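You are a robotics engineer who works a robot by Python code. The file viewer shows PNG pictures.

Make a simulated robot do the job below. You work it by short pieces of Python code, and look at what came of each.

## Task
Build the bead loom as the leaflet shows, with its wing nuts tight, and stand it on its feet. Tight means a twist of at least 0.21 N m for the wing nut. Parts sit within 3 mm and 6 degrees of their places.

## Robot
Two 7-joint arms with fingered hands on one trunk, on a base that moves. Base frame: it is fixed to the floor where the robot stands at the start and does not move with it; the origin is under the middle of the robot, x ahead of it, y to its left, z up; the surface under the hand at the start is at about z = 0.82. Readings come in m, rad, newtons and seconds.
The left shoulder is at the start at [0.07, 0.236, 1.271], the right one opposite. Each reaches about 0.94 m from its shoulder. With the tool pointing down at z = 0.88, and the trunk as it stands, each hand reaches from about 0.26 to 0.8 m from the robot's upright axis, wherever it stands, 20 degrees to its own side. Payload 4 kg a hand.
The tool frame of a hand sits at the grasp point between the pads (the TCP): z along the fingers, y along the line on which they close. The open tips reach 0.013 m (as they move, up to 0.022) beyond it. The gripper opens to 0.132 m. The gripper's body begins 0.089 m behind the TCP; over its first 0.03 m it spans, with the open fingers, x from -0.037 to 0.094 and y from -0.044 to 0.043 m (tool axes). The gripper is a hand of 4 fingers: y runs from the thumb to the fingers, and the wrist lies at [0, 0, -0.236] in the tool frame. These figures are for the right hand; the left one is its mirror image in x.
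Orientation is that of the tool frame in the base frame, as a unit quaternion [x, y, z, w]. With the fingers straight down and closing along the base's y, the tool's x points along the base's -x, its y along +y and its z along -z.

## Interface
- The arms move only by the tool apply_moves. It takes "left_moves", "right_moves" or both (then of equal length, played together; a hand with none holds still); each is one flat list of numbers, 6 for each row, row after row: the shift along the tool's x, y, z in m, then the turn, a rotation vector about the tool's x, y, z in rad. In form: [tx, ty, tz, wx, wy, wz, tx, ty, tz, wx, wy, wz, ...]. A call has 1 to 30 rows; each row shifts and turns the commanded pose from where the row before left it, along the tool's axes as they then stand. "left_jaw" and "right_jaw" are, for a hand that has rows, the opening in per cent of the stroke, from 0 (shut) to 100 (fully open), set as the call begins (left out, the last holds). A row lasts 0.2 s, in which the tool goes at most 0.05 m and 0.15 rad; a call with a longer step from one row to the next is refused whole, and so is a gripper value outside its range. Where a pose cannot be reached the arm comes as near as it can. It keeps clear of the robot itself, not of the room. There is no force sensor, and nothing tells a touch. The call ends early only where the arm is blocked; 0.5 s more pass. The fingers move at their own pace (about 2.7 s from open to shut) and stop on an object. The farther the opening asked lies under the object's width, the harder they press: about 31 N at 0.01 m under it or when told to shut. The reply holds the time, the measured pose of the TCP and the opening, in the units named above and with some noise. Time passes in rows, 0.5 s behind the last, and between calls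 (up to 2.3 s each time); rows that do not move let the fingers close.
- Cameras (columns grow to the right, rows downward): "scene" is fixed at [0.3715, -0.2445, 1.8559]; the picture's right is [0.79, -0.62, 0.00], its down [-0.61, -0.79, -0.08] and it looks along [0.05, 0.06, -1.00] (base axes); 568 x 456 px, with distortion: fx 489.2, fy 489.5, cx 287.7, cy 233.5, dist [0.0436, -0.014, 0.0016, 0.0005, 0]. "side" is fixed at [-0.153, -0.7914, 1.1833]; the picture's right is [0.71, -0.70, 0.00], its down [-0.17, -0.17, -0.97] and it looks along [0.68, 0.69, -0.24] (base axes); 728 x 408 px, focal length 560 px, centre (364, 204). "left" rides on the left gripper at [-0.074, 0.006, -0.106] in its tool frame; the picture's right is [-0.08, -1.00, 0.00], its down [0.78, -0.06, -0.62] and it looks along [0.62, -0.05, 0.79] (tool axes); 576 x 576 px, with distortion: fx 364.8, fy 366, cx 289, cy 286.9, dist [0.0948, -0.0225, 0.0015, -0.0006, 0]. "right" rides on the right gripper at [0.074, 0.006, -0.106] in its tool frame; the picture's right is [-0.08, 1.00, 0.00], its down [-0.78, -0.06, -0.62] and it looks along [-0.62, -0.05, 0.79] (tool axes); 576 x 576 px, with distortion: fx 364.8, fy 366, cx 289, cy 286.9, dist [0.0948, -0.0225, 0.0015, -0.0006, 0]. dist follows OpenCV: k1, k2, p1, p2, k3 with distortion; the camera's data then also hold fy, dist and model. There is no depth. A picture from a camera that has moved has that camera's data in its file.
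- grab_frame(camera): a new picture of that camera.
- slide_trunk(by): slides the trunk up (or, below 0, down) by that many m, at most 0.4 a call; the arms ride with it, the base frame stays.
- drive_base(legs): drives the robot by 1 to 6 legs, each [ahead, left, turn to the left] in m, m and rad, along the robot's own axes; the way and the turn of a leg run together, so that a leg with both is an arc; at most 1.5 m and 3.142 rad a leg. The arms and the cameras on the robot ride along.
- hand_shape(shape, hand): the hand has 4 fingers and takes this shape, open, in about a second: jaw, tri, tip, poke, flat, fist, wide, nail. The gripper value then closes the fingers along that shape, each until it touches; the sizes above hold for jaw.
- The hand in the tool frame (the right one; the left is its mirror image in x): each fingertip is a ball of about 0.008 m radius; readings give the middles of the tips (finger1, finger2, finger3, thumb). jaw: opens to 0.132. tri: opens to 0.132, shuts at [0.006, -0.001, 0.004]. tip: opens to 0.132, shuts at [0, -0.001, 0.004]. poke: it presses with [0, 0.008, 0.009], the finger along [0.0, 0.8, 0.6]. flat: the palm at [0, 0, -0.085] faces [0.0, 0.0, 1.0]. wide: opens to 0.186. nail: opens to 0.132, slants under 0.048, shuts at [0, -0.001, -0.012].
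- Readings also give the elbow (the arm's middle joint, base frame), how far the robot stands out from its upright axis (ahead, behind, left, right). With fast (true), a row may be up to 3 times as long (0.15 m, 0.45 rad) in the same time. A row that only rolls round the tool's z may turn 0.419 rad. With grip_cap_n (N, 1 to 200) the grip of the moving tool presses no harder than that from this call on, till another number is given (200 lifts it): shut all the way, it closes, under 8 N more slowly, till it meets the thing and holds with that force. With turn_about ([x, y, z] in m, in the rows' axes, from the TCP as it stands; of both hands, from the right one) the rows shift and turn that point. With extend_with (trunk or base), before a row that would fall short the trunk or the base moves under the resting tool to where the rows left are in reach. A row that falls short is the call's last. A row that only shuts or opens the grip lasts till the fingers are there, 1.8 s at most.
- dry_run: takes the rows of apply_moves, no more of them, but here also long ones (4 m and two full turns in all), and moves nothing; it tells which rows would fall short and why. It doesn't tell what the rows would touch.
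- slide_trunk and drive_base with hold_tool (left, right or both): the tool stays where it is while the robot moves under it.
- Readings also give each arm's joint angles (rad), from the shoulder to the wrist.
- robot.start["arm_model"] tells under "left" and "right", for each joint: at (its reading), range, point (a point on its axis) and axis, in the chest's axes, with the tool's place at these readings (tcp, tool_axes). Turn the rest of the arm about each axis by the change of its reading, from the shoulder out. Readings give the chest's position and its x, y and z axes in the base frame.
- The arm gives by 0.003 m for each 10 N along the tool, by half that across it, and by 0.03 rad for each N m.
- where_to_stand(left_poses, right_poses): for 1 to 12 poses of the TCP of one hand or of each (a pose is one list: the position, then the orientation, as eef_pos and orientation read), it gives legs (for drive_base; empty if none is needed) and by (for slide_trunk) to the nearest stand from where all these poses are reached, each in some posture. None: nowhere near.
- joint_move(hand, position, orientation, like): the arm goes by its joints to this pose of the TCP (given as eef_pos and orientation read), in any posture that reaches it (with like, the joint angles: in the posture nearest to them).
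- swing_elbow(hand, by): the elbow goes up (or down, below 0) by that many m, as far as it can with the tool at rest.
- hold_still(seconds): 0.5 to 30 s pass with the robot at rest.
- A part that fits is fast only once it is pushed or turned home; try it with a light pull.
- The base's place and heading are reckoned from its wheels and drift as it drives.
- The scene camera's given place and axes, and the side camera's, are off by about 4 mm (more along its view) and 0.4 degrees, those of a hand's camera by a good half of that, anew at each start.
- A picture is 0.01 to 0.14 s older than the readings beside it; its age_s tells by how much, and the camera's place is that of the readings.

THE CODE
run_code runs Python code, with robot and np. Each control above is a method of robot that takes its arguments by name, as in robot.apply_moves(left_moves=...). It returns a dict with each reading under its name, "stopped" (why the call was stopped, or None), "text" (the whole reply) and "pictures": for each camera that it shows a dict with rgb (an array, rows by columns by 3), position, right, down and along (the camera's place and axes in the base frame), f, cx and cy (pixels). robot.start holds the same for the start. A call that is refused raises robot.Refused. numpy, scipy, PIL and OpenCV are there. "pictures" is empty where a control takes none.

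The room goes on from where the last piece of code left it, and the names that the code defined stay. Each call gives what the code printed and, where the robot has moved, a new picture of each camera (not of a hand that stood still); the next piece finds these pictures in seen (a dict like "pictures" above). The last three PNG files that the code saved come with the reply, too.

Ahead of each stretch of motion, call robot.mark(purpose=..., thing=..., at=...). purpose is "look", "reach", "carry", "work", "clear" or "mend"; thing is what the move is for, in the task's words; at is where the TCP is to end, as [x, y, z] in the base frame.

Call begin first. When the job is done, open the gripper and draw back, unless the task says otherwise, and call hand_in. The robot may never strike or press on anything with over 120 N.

Request:
begin()

```text
The code runs in /workdir/runs/start0.
t: 0.0
left_eef_pos: [0.5598, -0.0153, 1.0956]
left_orientation: [0.0, 1.0, 0.001, 0.001]
left_opening: 0.1318
left_shape: jaw
left_fingertips: [[-0.0231, 0.0735, 0.0056], [0.0002, 0.0743, 0.0054], [0.0227, 0.0739, 0.0049], [0.0001, -0.0758, 0.0037]]
left_joint angles: [2.019, 0.052, -1.834, 1.312, -1.461, 0.49, -1.913]
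left_elbow: [0.3881, 0.2239, 1.415]
right_eef_pos: [0.3809, -0.4419, 1.1548]
right_orientation: [0.0, 1.0, 0.001, 0.0]
right_opening: 0.1321
right_shape: jaw
right_fingertips: [[0.0229, 0.0745, 0.0052], [0.0001, 0.0747, 0.0048], [-0.0232, 0.0743, 0.0055], [0.0007, -0.0749, 0.0045]]
right_joint angles: [0.037, 2.185, 0.168, 2.077, -1.408, 0.627, 0.602]
right_elbow: [0.0955, -0.5138, 1.4764]
trunk travel left (down, up): [-0.75, 0.19]
robot x, y, heading: [0.0007, 0.0003, 0.002]
stands out: [0.66, 0.288, 0.3, 0.603]
chest position: [0.0041, -0.0032, 1.2701]
chest axes: [[1.0, 0.0, -0.0031], [0.0, 1.0, 0.0017], [0.0031, -0.0017, 1.0]]
at 0 s; pictures: scene, right, left, side
```

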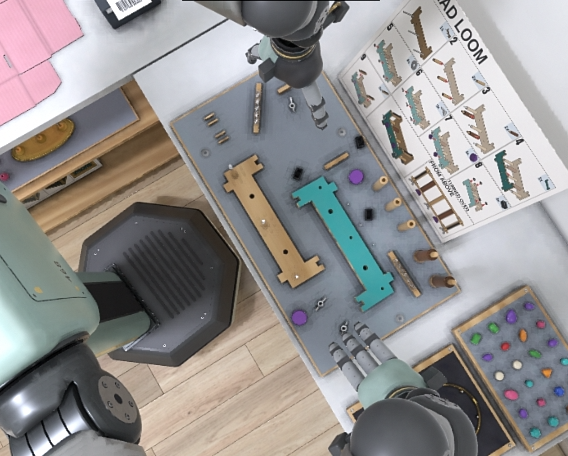

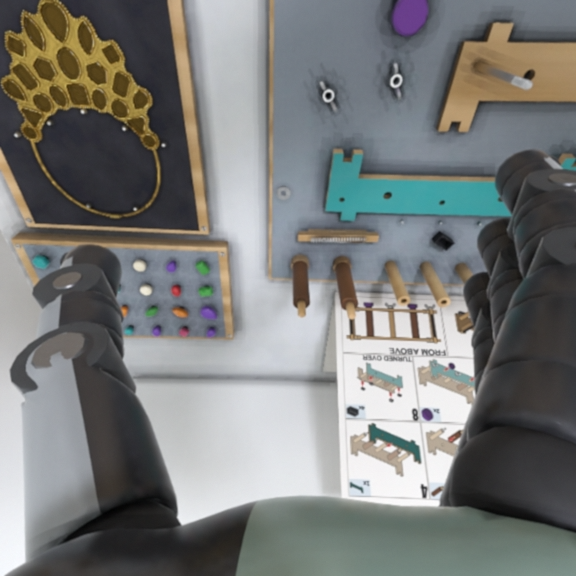

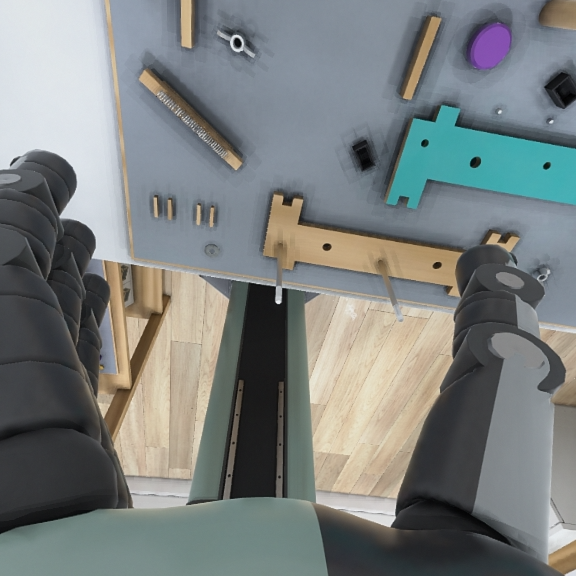

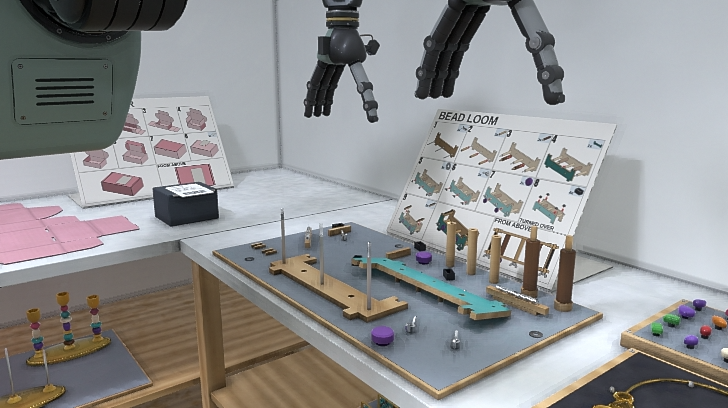

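```python
import numpy as np, cv2, os, json
from PIL import Image
print(os.getcwd())
S=robot.start
print(S.keys())
for k,v in S['pictures'].items():
    print(k,{a:(b if a!='rgb' else b.shape) for a,b in v.items()})
print(S['arm_model'])
def crop(pic,box,s,name):
    im=Image.fromarray(pic['rgb'] if isinstance(pic,dict) else pic).crop(box)
    im=im.resize((int(im.width*s),int(im.height*s)),Image.BICUBIC)
    im.save(name); return im
P0=S['pictures']
crop(P0['scene'],(330,0,568,250),5,'a.png')
crop(P0['side'],(380,100,630,320),5,'b.png')
crop(P0['scene'],(160,60,470,390),4,'c.png')
```

```text
/workdir/runs/start0
dict_keys(['stopped', 'text', 't', 'left_eef_pos', 'left_orientation', 'left_opening', 'left_shape', 'left_fingertips', 'left_joint angles', 'left_elbow', 'right_eef_pos', 'right_orientation', 'right_opening', 'right_shape', 'right_fingertips', 'right_joint angles', 'right_elbow', 'trunk travel left (down, up)', 'robot x, y, heading', 'stands out', 'chest position', 'chest axes', 'pictures', 'arm_model'])
scene {'position': array([ 0.3715, -0.2445,  1.8559]), 'right': array([ 0.7876, -0.6162,  0.    ]), 'down': array([-0.6144, -0.7853, -0.0756]), 'along': array([ 0.0466,  0.0595, -0.9971]), 'f': 489.2, 'cx': 287.7, 'cy': 233.5, 'fy': 489.5, 'dist': array([ 0.0436, -0.014 ,  0.0016,  0.0005,  0.    ]), 'model': 'radial', 'age_s': 0.038, 'rgb': (456, 568, 3)}
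right {'position': array([ 0.3066, -0.4377,  1.2622]), 'right': array([7.830e-02, 9.969e-01, 8.000e-04]), 'down': array([ 0.7851, -0.0621,  0.6163]), 'along': array([ 0.6145, -0.0475, -0.7875]), 'f': 364.8, 'cx': 289.0, 'cy': 286.9, 'fy': 366.0, 'dist': array([ 0.0948, -0.0225,  0.0015, -0.0006,  0.    ]), 'model': 'radial', 'age_s': 0.017, 'rgb': (576, 576, 3)}
left {'position': array([ 0.6332, -0.009 ,  1.2013]), 'right': array([ 7.79e-02, -9.97e-01, -5.00e-04]), 'down': array([-0.7844, -0.0616,  0.6172]), 'along': array([-0.6153, -0.0477, -0.7868]), 'f': 364.8, 'cx': 289.0, 'cy': 286.9, 'fy': 366.0, 'dist': array([ 0.0948, -0.0225,  0.0015, -0.0006,  0.    ]), 'model': 'radial', 'age_s': 0.029, 'rgb': (576, 576, 3)}
side {'position': array([-0.153 , -0.7914,  1.1833]), 'right': array([ 0.71  , -0.7042,  0.    ]), 'down': array([-0.1691, -0.1705, -0.9708]), 'along': array([ 0.6836,  0.6892, -0.2401]), 'f': 560.5, 'cx': 364.0, 'cy': 204.0, 'age_s': 0.047, 'rgb': (408, 728, 3)}
{'left': {'at': [2.01952, 0.05219, -1.83486, 1.31266, -1.46032, 0.49114, -1.91358], 'range': [[-1.15192, 2.96706], [-0.40143, 2.56563], [-2.56563, 2.56563], [0.03491, 2.51327], [-1.46608, 1.46608], [-2.00713, 2.00713], [-3.00197, 3.00197]], 'point': [[0.0661, 0.1644, 0.0002], [0.0661, 0.2377, 0.0001], [0.1597, 0.2432, 0.0455], [0.3831, 0.2258, 0.1448], [0.5165, -0.0223, 0.1337], [0.5518, -0.0101, 0.0647], [0.5521, -0.0102, 0.0097]], 'axis': [[0.0, -1.0, 0.0017], [-0.4365, 0.0015, 0.8997], [-0.8985, -0.0529, -0.4358], [0.4092, 0.2591, -0.8749], [-0.828, -0.2974, -0.4753], [-0.3359, 0.9419, -0.0041], [-0.0054, 0.0024, 1.0]], 'slides': [False, False, False, False, False, False, False], 'tcp': [0.5531, -0.0106, -0.1717], 'tool_axes': [[-1.0, 0.0002, -0.0054], [0.0002, 1.0, -0.0024], [0.0054, -0.0024,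 -1.0]]}, 'right': {'at': [0.03578, 2.1855, 0.16825, 2.07729, -1.409, 0.62622, 0.60179], 'range': [[-1.15192, 2.96706], [-0.40143, 2.56563], [-2.56563, 2.56563], [0.03491, 2.51327], [-1.46608, 1.46608], [-2.00713, 2.00713], [-3.00197, 3.00197]], 'point': [[0.0661, -0.1601, 0.0008], [0.0661, -0.2333, 0.0009], [0.0637, -0.3184, 0.0611], [0.089, -0.5137, 0.207], [0.3464, -0.4, 0.1899], [0.3728, -0.4381, 0.1265], [0.373, -0.4382, 0.0715]], 'axis': [[0.0, -1.0, 0.0017], [-0.9992, -0.0001, -0.0389], [-0.0225, -0.8159, 0.5777], [-0.1986, 0.57, 0.7973], [0.4558, -0.6665, 0.59], [0.8243, 0.5661, 0.0028], [0.005, -0.0024, -1.0]], 'slides': [False, False, False, False, False, False, False], 'tcp': [0.3739, -0.4386, -0.1098], 'tool_axes': [[-1.0, 0.0, -0.005], [0.0, 1.0, -0.0024], [0.005, -0.0024, -1.0]]}}
at 0 s; pictures: a.png, b.png, c.png
```

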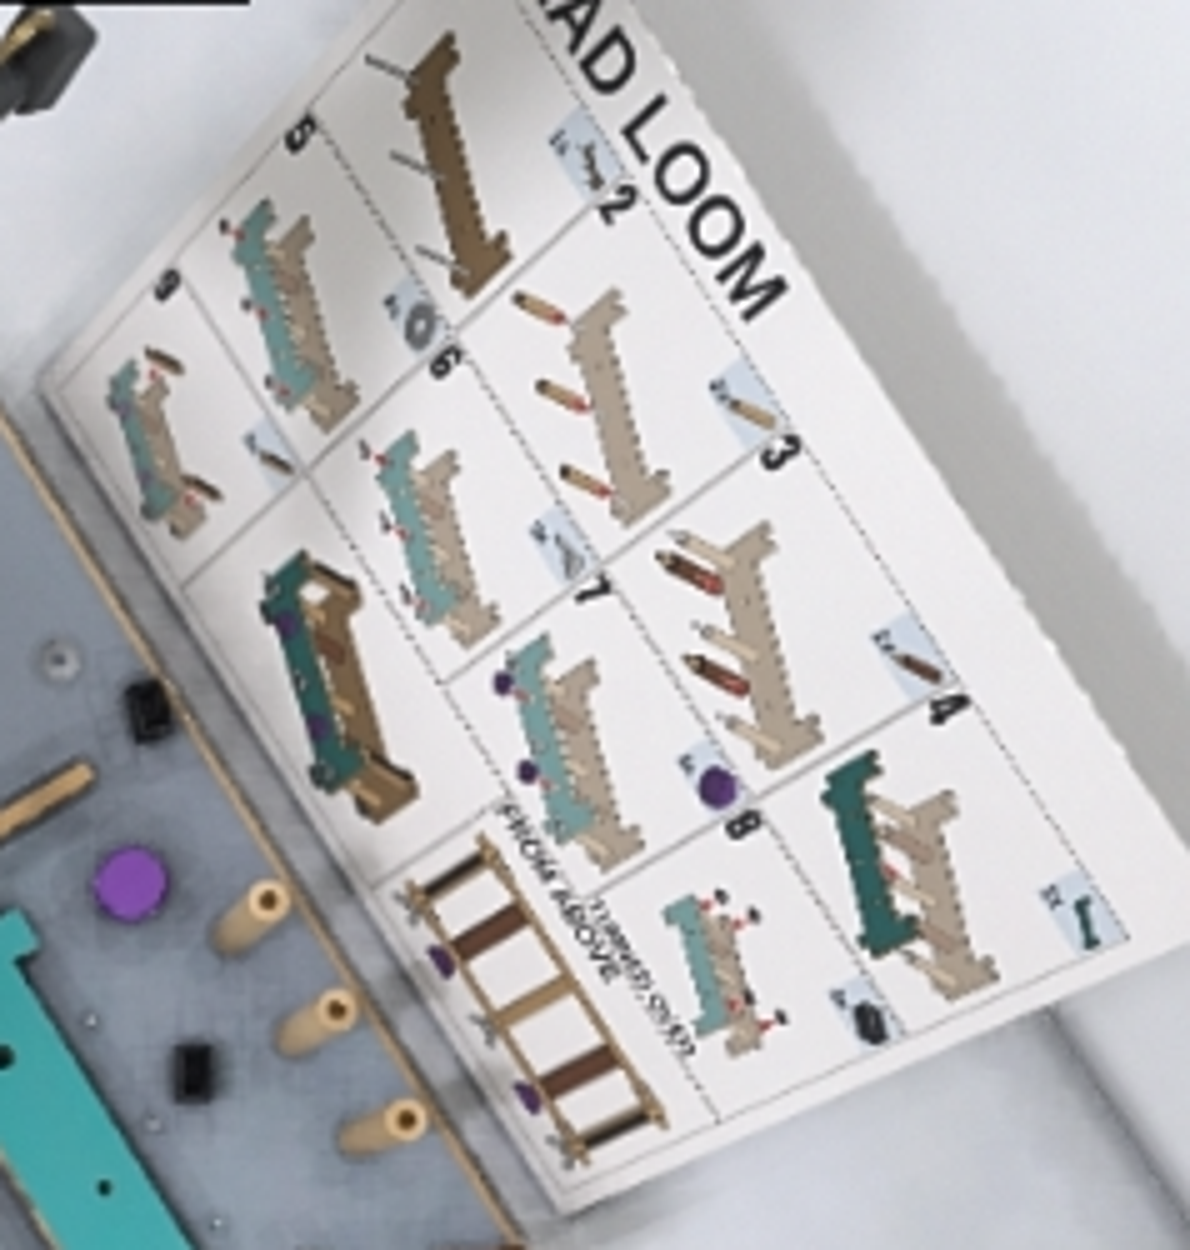

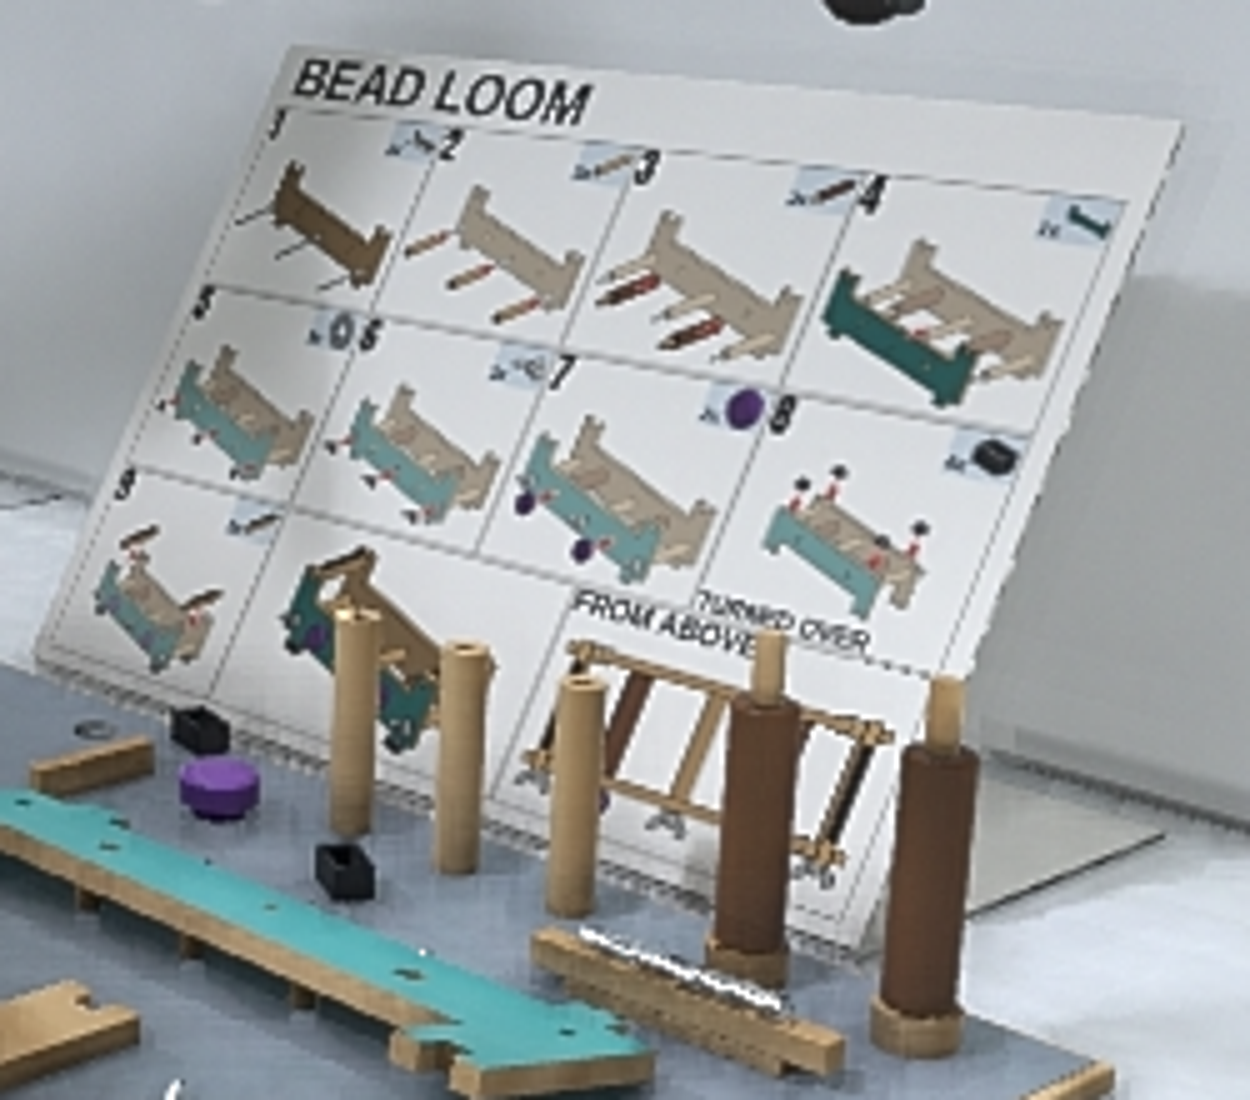

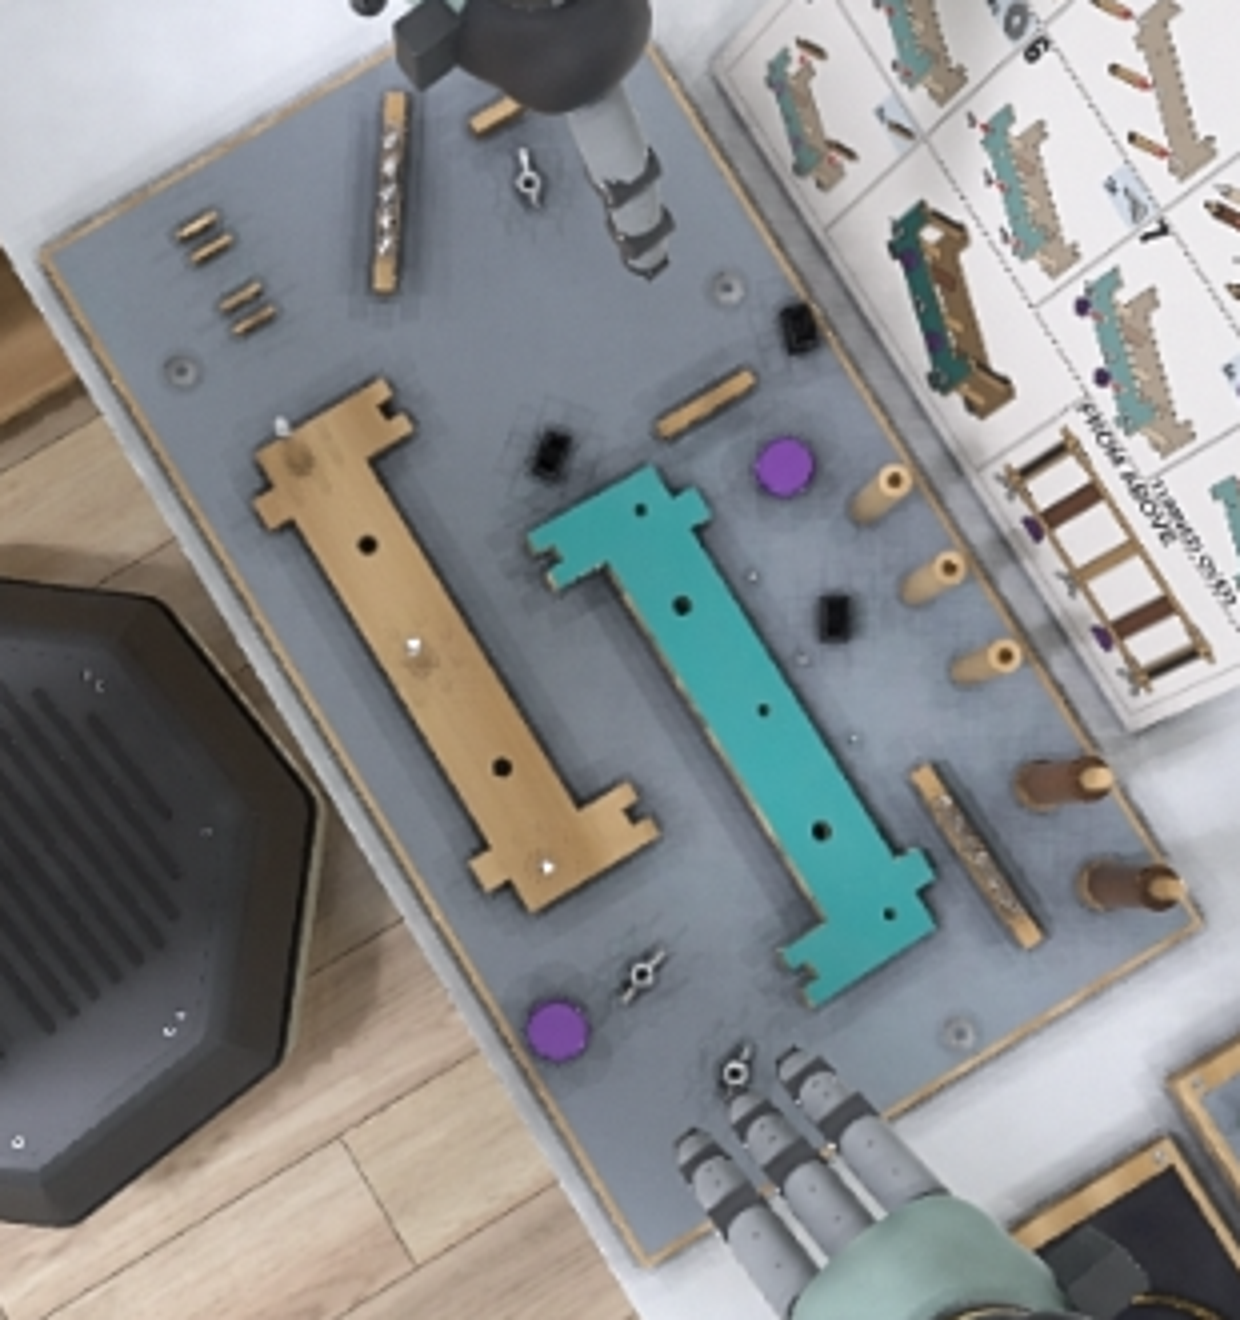

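```python
from scipy.spatial.transform import Rotation as R
np.set_printoptions(precision=4,suppress=True,linewidth=150)
def grab(cam,n=1):
    ims=[];p=None
    for i in range(n):
        r=robot.grab_frame(camera=cam)
        p=r['pictures'][cam]; ims.append(p['rgb'].astype(np.float32))
    p=dict(p); p['rgb']=np.clip(np.mean(ims,0)+0.5,0,255).astype(np.uint8); p['f32']=np.mean(ims,0)
    return p
def Kd(p):
    K=np.array([[p['f'],0,p['cx']],[0,p.get('fy',p['f']),p['cy']],[0,0,1.]])
    return K,np.array(p.get('dist',np.zeros(5)),float)
def Rc(p):
    M=np.array([p['right'],p['down'],p['along']],float)
    u,s,vt=np.linalg.svd(M); return u@vt
def proj(p,X):
    X=np.asarray(X,float); sh=X.shape[:-1]; X=X.reshape(-1,3)
    K,d=Kd(p); c=(X-p['position'])@Rc(p).T
    x=c[:,0]/c[:,2]; y=c[:,1]/c[:,2]; r2=x*x+y*y
    k=1+d[0]*r2+d[1]*r2**2+d[4]*r2**3
    xd=x*k+2*d[2]*x*y+d[3]*(r2+2*x*x); yd=y*k+d[2]*(r2+2*y*y)+2*d[3]*x*y
    uv=np.stack([K[0,0]*xd+K[0,2],K[1,1]*yd+K[1,2]],-1)
    uv[(c[:,2]<=0)|(r2>3)]=-1e4
    return uv.reshape(sh+(2,))
def ray(p,uv):
    K,d=Kd(p); n=cv2.undistortPointsIter(np.array(uv,float).reshape(-1,1,2),K,d,None,None,(3,50,1e-9)).reshape(-1,2)
    v=np.c_[n,np.ones(len(n))]@Rc(p); v/=np.linalg.norm(v,axis=1)[:,None]
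    return v if np.ndim(uv)>1 else v[0]
def onz(p,uv,z):
    v=ray(p,uv); t=(z-p['position'][2])/v[...,2]
    return p['position']+v*np.asarray(t)[...,None]
def tri(obs):
    A=np.zeros((3,3));b=np.zeros(3)
    for p,uv in obs:
        v=ray(p,uv);M=np.eye(3)-np.outer(v,v);A+=M;b+=M@p['position']
    X=np.linalg.solve(A,b)
    return X,[np.round(proj(p,X)-np.array(uv),1) for p,uv in obs]
def top(p,z,xr,yr,res=0.0005,grid=0.02,name=None):
    # picture up = +x, picture right = -y
    xs=np.arange(xr[1],xr[0],-res); ys=np.arange(yr[1],yr[0],-res)
    X,Y=np.meshgrid(xs,ys,indexing='ij'); uv=proj(p,np.stack([X,Y,np.full_like(X,z)],-1)).astype(np.float32)
    im=cv2.remap(p['rgb'],uv[...,0],uv[...,1],cv2.INTER_CUBIC)
    if grid:
        ov=im.copy()
        for x in np.arange(np.ceil(xr[0]/grid)*grid,xr[1],grid):
            r=int(round((xr[1]-x)/res)); cv2.line(ov,(0,r),(im.shape[1],r),(255,255,0),1)
        for y in np.arange(np.ceil(yr[0]/grid)*grid,yr[1],grid):
            c=int(round((yr[1]-y)/res)); cv2.line(ov,(c,0),(c,im.shape[0]),(255,255,0),1)
        im=cv2.addWeighted(im,0.75,ov,0.25,0)
        for x in np.arange(np.ceil(xr[0]/grid)*grid,xr[1],grid):
            r=int(round((xr[1]-x)/res)); cv2.putText(im,'%.3f'%x,(2,r-2),0,0.4,(255,0,0),1)
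        for y in np.arange(np.ceil(yr[0]/grid)*grid,yr[1],grid):
            c=int(round((yr[1]-y)/res)); cv2.putText(im,'%.3f'%y,(c-20,12),0,0.35,(255,0,0),1)
    if name: Image.fromarray(im).save(name)
    return im
def zoom(p,box,s,name=None,step=10,pts=None):
    im=np.ascontiguousarray(p['rgb'][box[1]:box[3],box[0]:box[2]])
    im=cv2.resize(im,None,fx=s,fy=s,interpolation=cv2.INTER_CUBIC)
    if step:
        for u in range(-(-box[0]//step)*step,box[2],step):
            c=int((u-box[0]+0.5)*s); cv2.line(im,(c,0),(c,8),(255,0,0),1); cv2.putText(im,str(u),(c-12,20),0,0.4,(255,0,0),1)
        for v in range(-(-box[1]//step)*step,box[3],step):
            r=int((v-box[1]+0.5)*s); cv2.line(im,(0,r),(8,r),(255,0,0),1); cv2.putText(im,str(v),(10,r+4),0,0.4,(255,0,0),1)
    if pts is not None:
        for q in proj(p,np.array(pts,float).reshape(-1,3)):
            cv2.circle(im,(int((q[0]-box[0]+0.5)*s),int((q[1]-box[1]+0.5)*s)),1,(255,0,0),-1)
    if name: Image.fromarray(im).save(name)
    return im
A0={c:grab(c,8) for c in ['scene','side','left','right']}
print(robot.grab_frame(camera='side')['text'])
zoom(A0['side'],(200,190,420,360),6,'a.png')
zoom(A0['side'],(370,200,610,400),6,'b.png')
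top(A0['scene'],0.83,(0.24,0.70),(-0.52,0.16),0.0005,0.04,'c.png');
```

```text
taken
at 0 s; pictures: a.png, b.png, c.png
```

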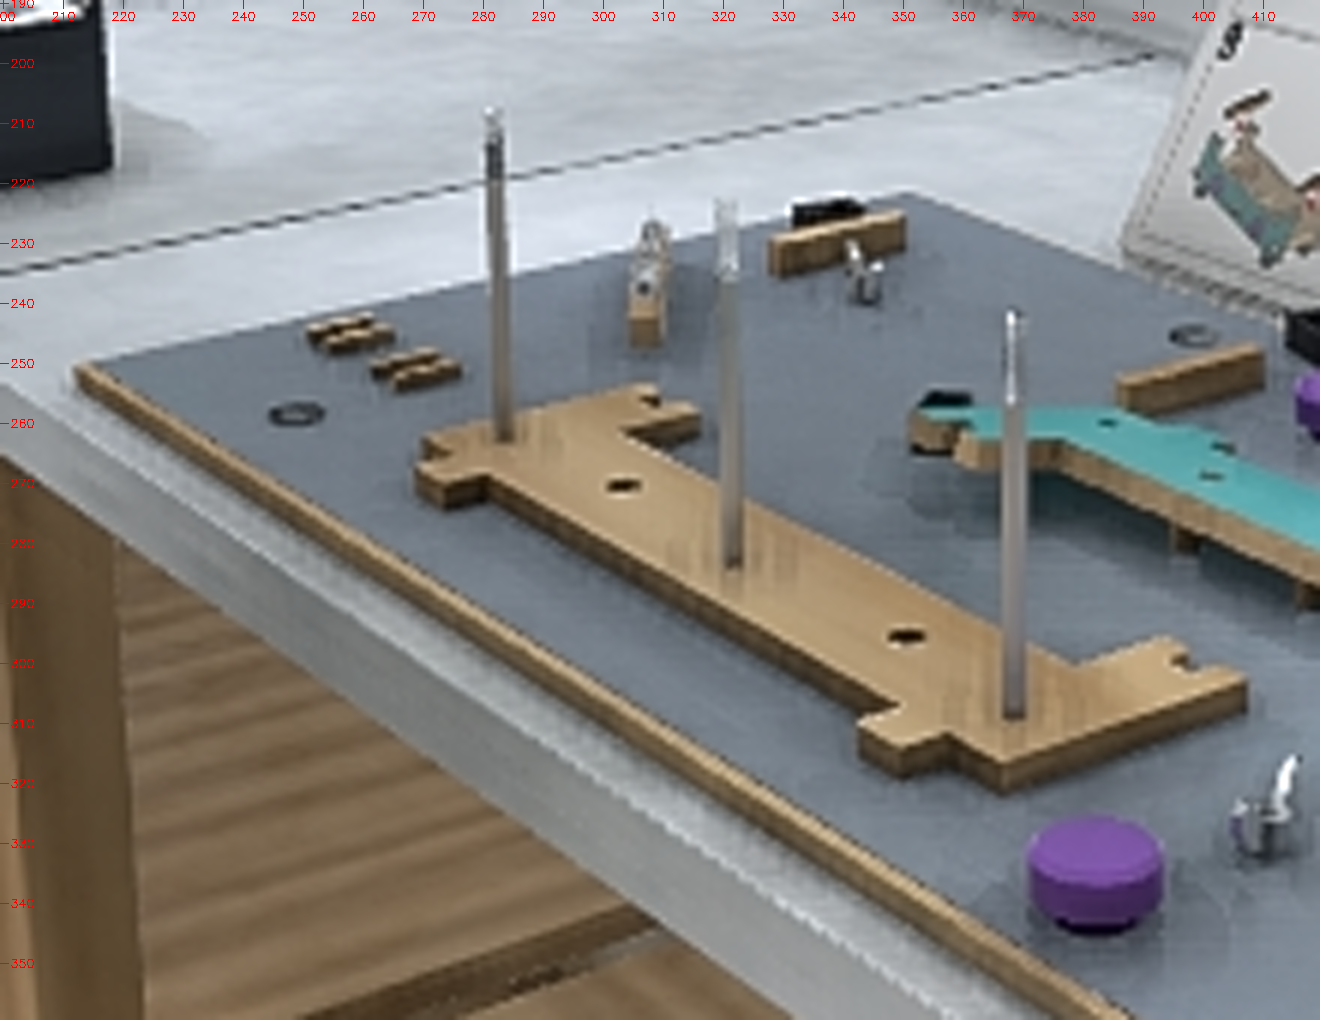

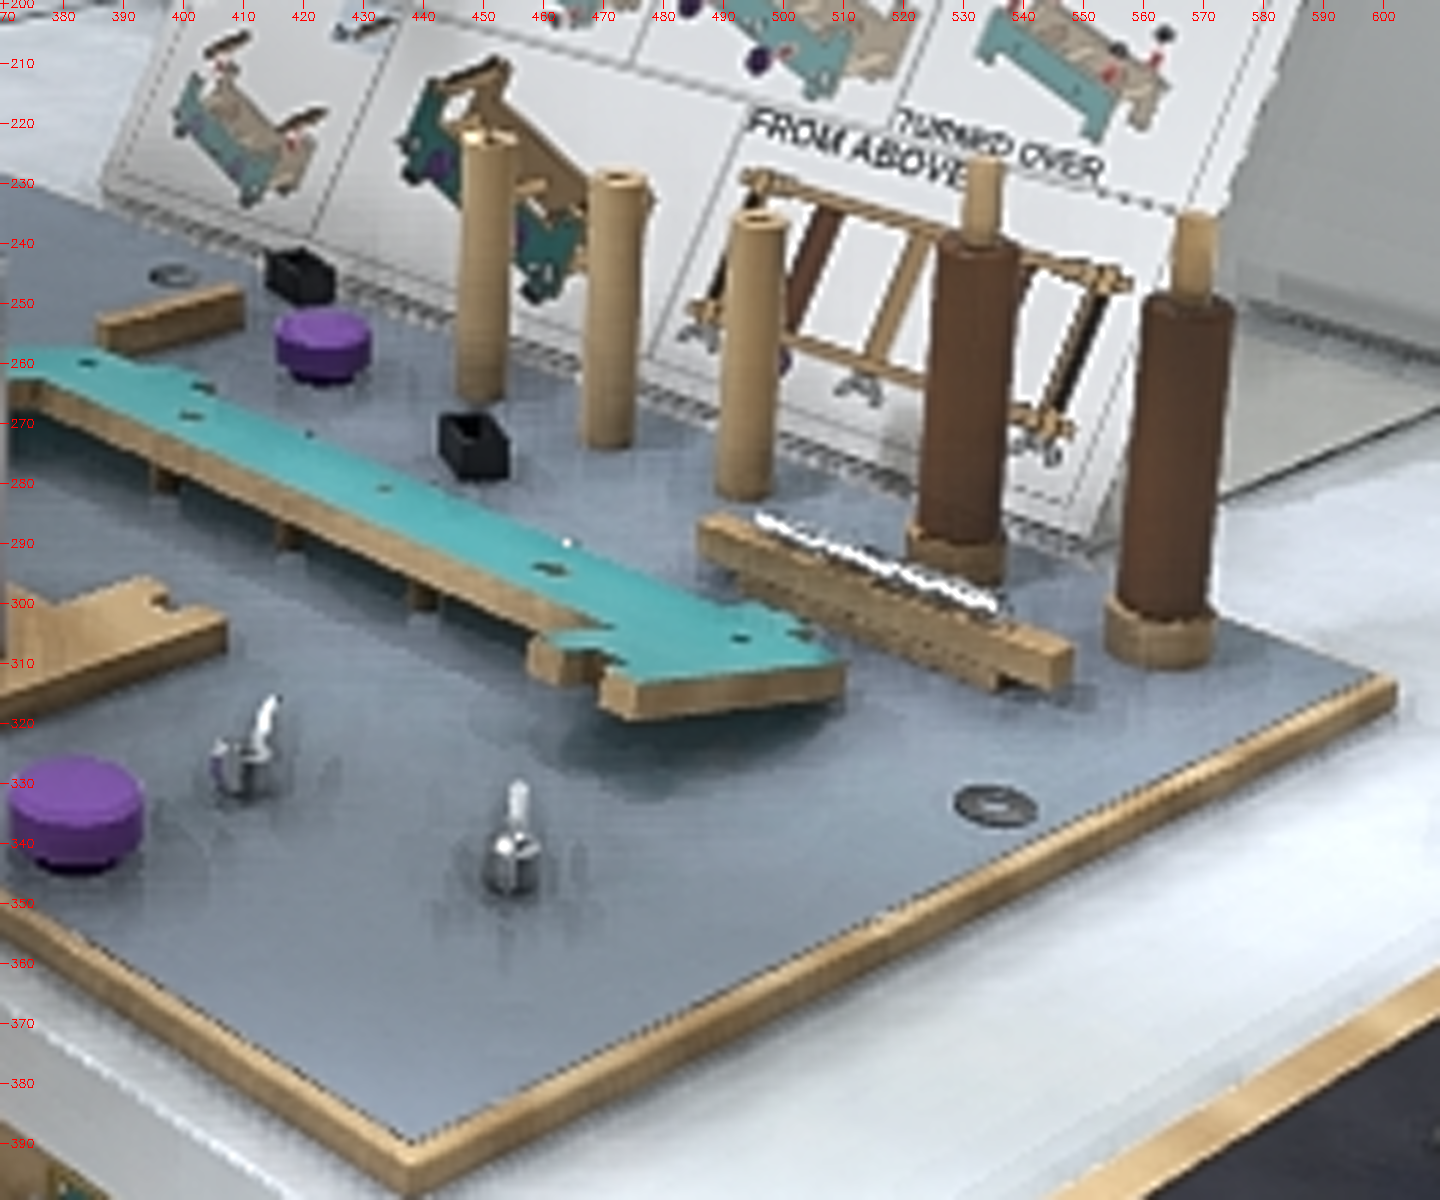

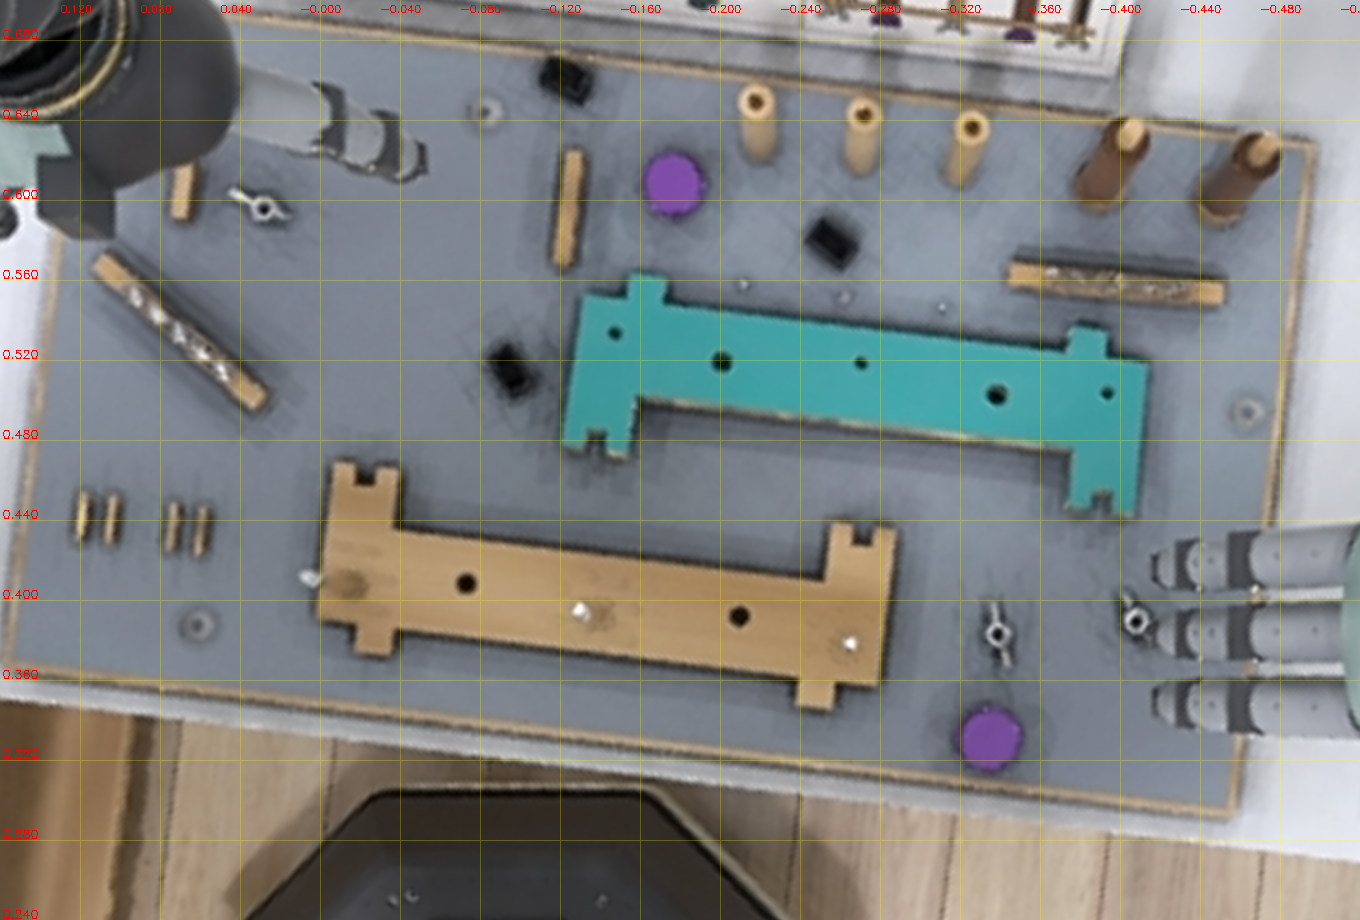

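```python
zoom(A0['right'],(260,0,576,330),4,'a.png',20)
zoom(A0['left'],(120,0,576,330),3,'b.png',20)
im=zoom(A0['right'],(320,280,500,510),6,None,0); Image.fromarray(im[::-1,::-1]).save('c.png')
```

```text
at 0 s; pictures: a.png, b.png, c.png
```

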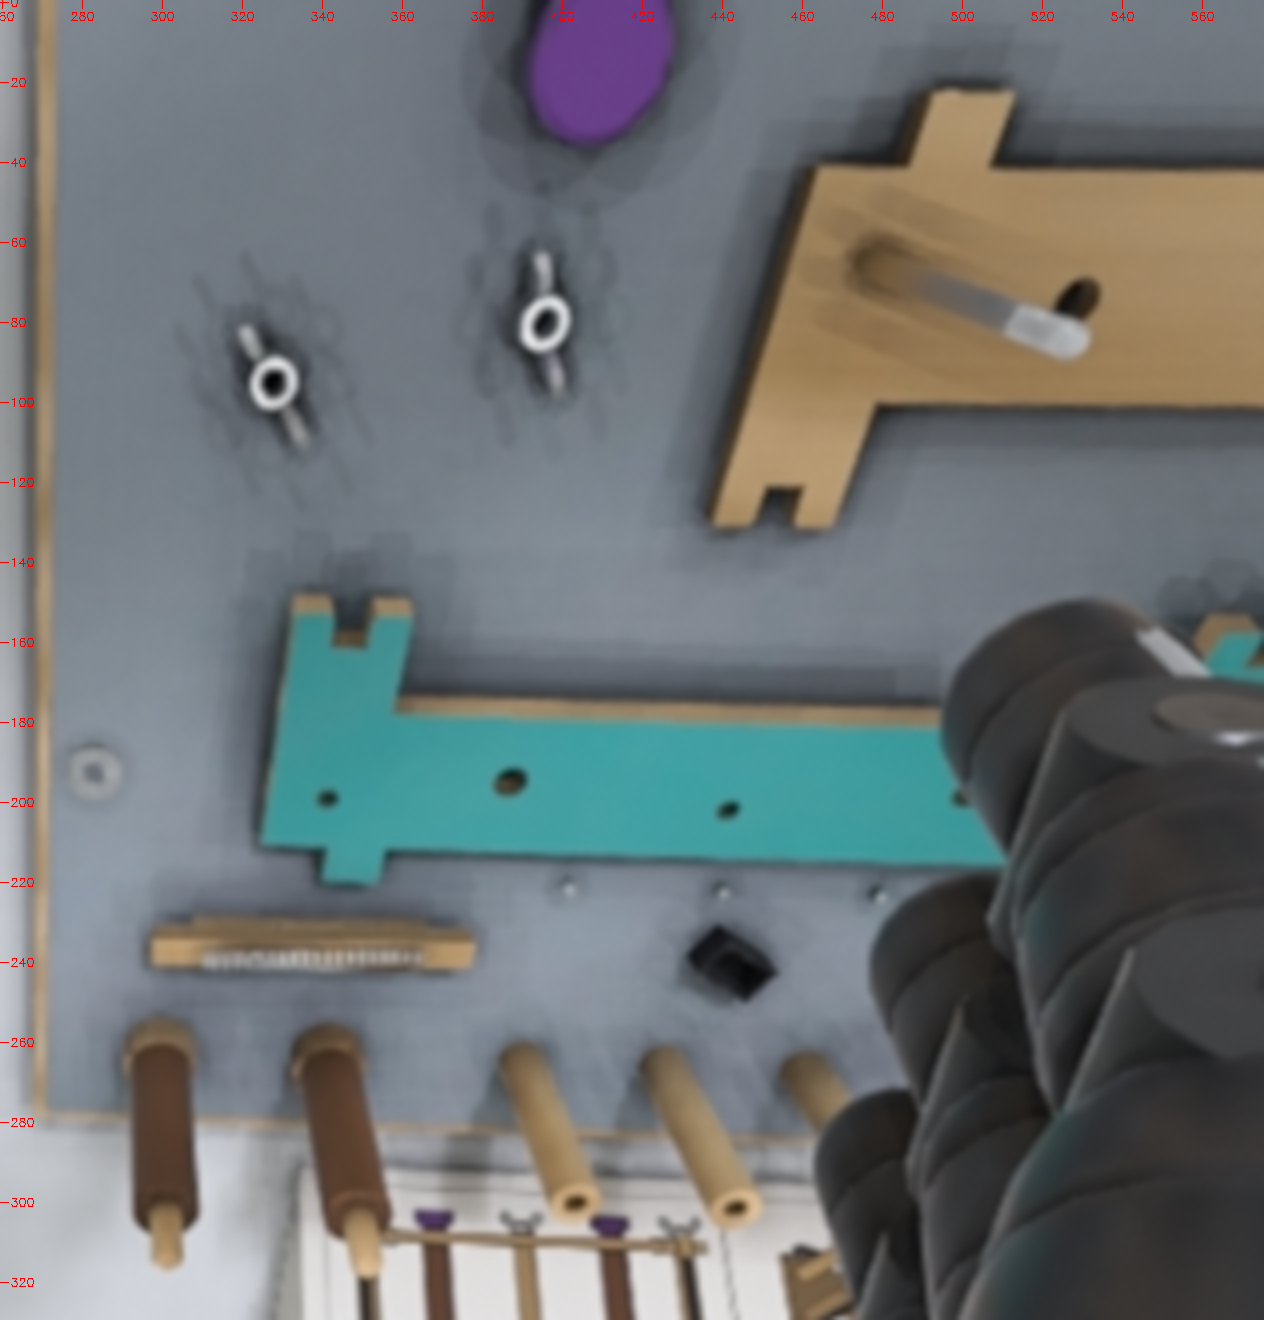

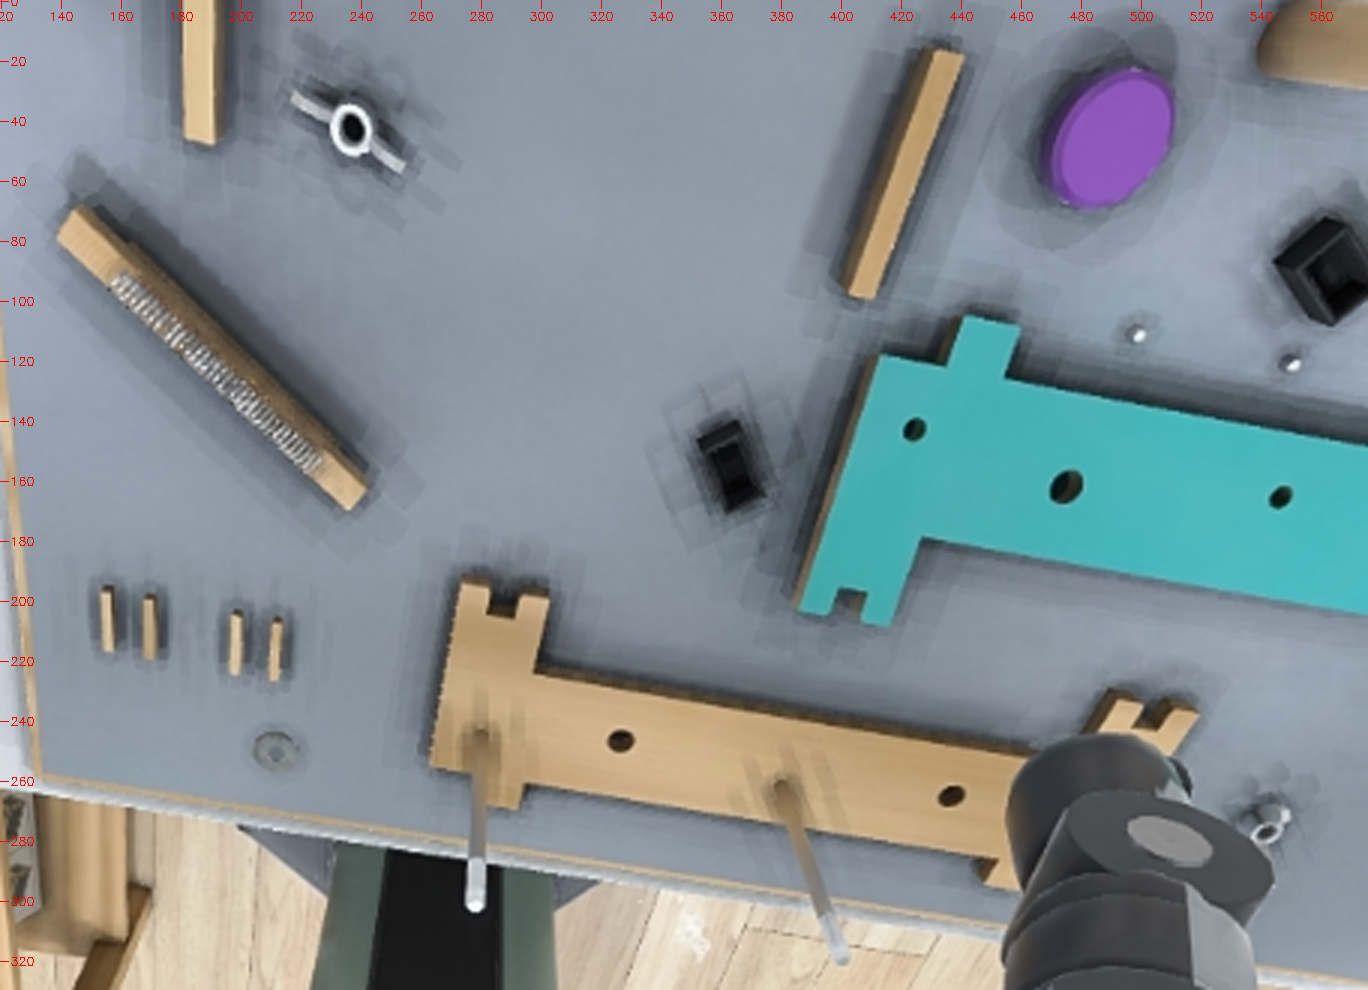

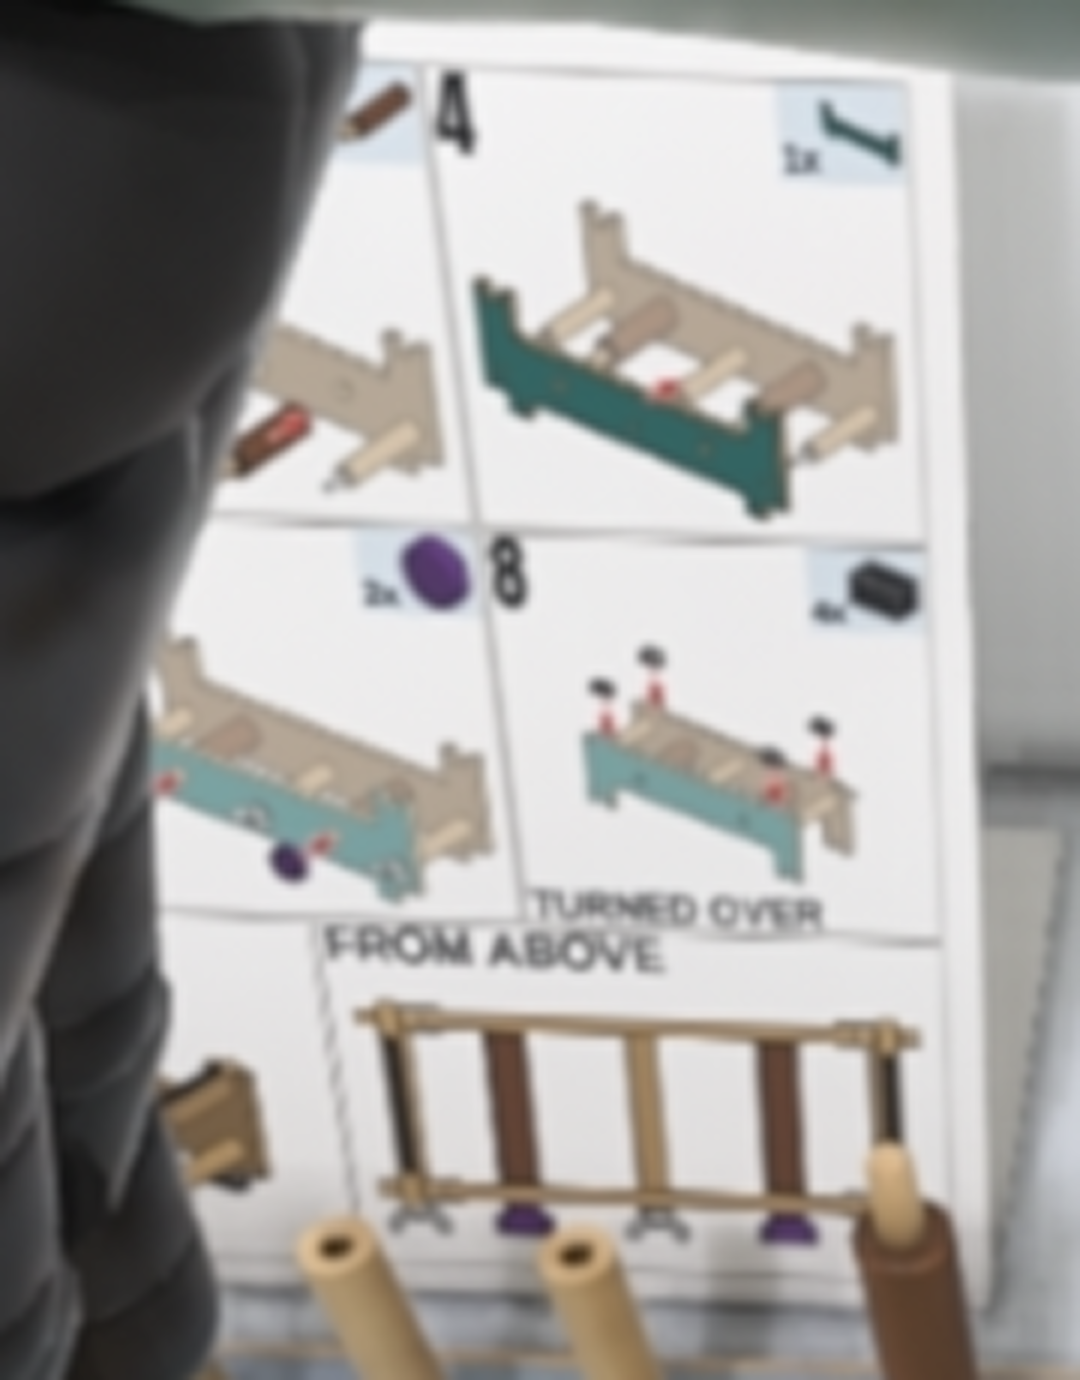

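```python
def blob(p,uv,r=5,dark=True):
    g=p['rgb'].astype(float).mean(2); u,v=uv
    for it in range(3):
        u0,v0=int(round(u)),int(round(v))
        w=g[v0-r:v0+r+1,u0-r:u0+r+1]; yy,xx=np.mgrid[-r:r+1,-r:r+1]
        bg=np.median(np.r_[w[0],w[-1],w[:,0],w[:,-1]])
        d=(bg-w) if dark else (w-bg)
        d=np.clip(d/d.max(),0.15,0.6)-0.15
        u=u0+(d*xx).sum()/d.sum(); v=v0+(d*yy).sum()/d.sum()
    return np.array([u,v])
sc,sd,lf,rt=A0['scene'],A0['side'],A0['left'],A0['right']
obs={
'wh1':[(sc,blob(sc,(251.8,196),4)),(sd,blob(sd,(303.3,270.3),4)),(lf,blob(lf,(326.5,246.5),7))],
'wh2':[(sc,blob(sc,(285.3,251.5),4)),(sd,blob(sd,(350.5,295.5),4)),(lf,blob(lf,(436.6,265),7))],
't1':[(sc,blob(sc,(319.8,187),3)),(sd,(384,259.9)),(lf,blob(lf,(424.3,142.7),6))],
't2':[(sc,blob(sc,(330,211),4)),(sd,(401.3,268.8)),(lf,blob(lf,(475,161.7),8))],
't3':[(sc,blob(sc,(350.3,237),3)),(sd,(433.5,280.8)),(lf,blob(lf,(546.4,165),6)),(rt,blob(rt,(441.5,202),5))],
't4':[(sc,blob(sc,(365,267.5),4)),(sd,(461,294.2)),(rt,blob(rt,(387,195),6))],
't5':[(sc,blob(sc,(382,288.3),3)),(sd,(492.8,305.8)),(rt,blob(rt,(341.3,199),5))],
'rod1':[(sc,(230.1,166.4)),(sd,(281.7,207.5)),(lf,(278,301))],
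'rod2':[(sc,(263,221)),(sd,(320.5,222.5)),(lf,(400.3,319))],
'rod3':[(sc,(296.3,276.3)),(sd,(368.5,241.3)),(rt,(526,84))],
'w1':[(sc,(205.2,152.6)),(sd,(249,258.4)),(lf,(211.5,249.7))],
'w3':[(sc,(399.3,318)),(sd,(535.3,333.7)),(rt,(283,192.6))],
'w2':[(sc,(341.6,131.6)),(sd,(398.3,245.4))],
'sp1':[(sc,(383.3,179.7)),(sd,(451,222))],
'sp2':[(sc,(397,201.5)),(sd,(472.5,229)),(rt,(443.2,301.3))],
'sp3':[(sc,(411,223.5)),(sd,(496,235.8)),(rt,(403.4,300))],
}
for k,o in obs.items():
    X,e=tri(o); print(k,X,e)
for k in ['left','right']:
    ps=np.array([robot.grab_frame(camera=k)['pictures'][k]['position'] for i in range(10)]); print(k,ps.mean(0),ps.std(0))
r=robot.grab_frame(camera='left'); print(r.keys(), r['pictures']['left'].keys())
```

```text
wh1 [ 0.4108 -0.0725  0.8393] [array([ 0.5, -1.6]), array([-1.1,  1. ]), array([2.2, 1.4])]
wh2 [ 0.3945 -0.2076  0.8385] [array([ 0.4, -1.6]), array([-1.3,  1.5]), array([2.6, 1.5])]
t1 [ 0.5336 -0.1466  0.8461] [array([ 0.2, -1.6]), array([-1.2,  1.2]), array([3.9, 1.2])]
t2 [ 0.5194 -0.1995  0.8468] [array([ 0.4, -1.5]), array([-1.5,  1.4]), array([4.1, 1.2])]
t3 [ 0.5187 -0.2683  0.8442] [array([ 0.3, -1.2]), array([-2. ,  1.8]), array([4.2, 1.4]), array([-0.4,  1. ])]
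t4 [ 0.5002 -0.3366  0.8504] [array([0.2, 0. ]), array([-1.3,  0. ]), array([-1.1,  0.8])]
t5 [ 0.5017 -0.3908  0.8484] [array([ 0.1, -0.1]), array([-1.5,  0. ]), array([-1.4,  0.8])]
rod1 [ 0.4097 -0.0191  0.9411] [array([ 0.2, -2.2]), array([-0.7,  1.3]), array([3.4, 2.3])]
rod2 [ 0.395  -0.1397  0.9402] [array([ 0.2, -2.1]), array([-0.9,  2. ]), array([3.7, 2.8])]
rod3 [ 0.378  -0.264   0.9437] [array([0.6, 0.5]), array([-0.5,  0.5]), array([1.8, 0.4])]
w1 [0.3907 0.0624 0.8325] [array([ 0.5, -1.8]), array([-0.5,  0.9]), array([1.9, 2. ])]
w3 [ 0.4939 -0.4621  0.8333] [array([ 0.3, -0.4]), array([-2.1, -0. ]), array([-2.1,  0.5])]
w2 [ 0.6435 -0.084   0.8354] [array([0.4, 0.1]), array([-0.5,  0. ])]
sp1 [ 0.6272 -0.2212  0.9143] [array([0.7, 0.1]), array([-0.8,  0.1])]
sp2 [ 0.6204 -0.2704  0.9121] [array([0. , 0.5]), array([-1.3,  0.7]), array([-0.6,  2. ])]
sp3 [ 0.6146 -0.3199  0.9122] [array([-0.2,  0.3]), array([-1.5,  0.6]), array([-1.2,  2. ])]
left [ 0.6332 -0.009   1.2013] [0. 0. 0.]
right [ 0.3066 -0.4377  1.2622] [0. 0. 0.]
dict_keys(['stopped', 'text', 'taken', 'pictures']) dict_keys(['position', 'right', 'down', 'along', 'f', 'cx', 'cy', 'fy', 'dist', 'model', 'age_s', 'rgb'])
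at 0 s; pictures: none, as the robot has not moved
```

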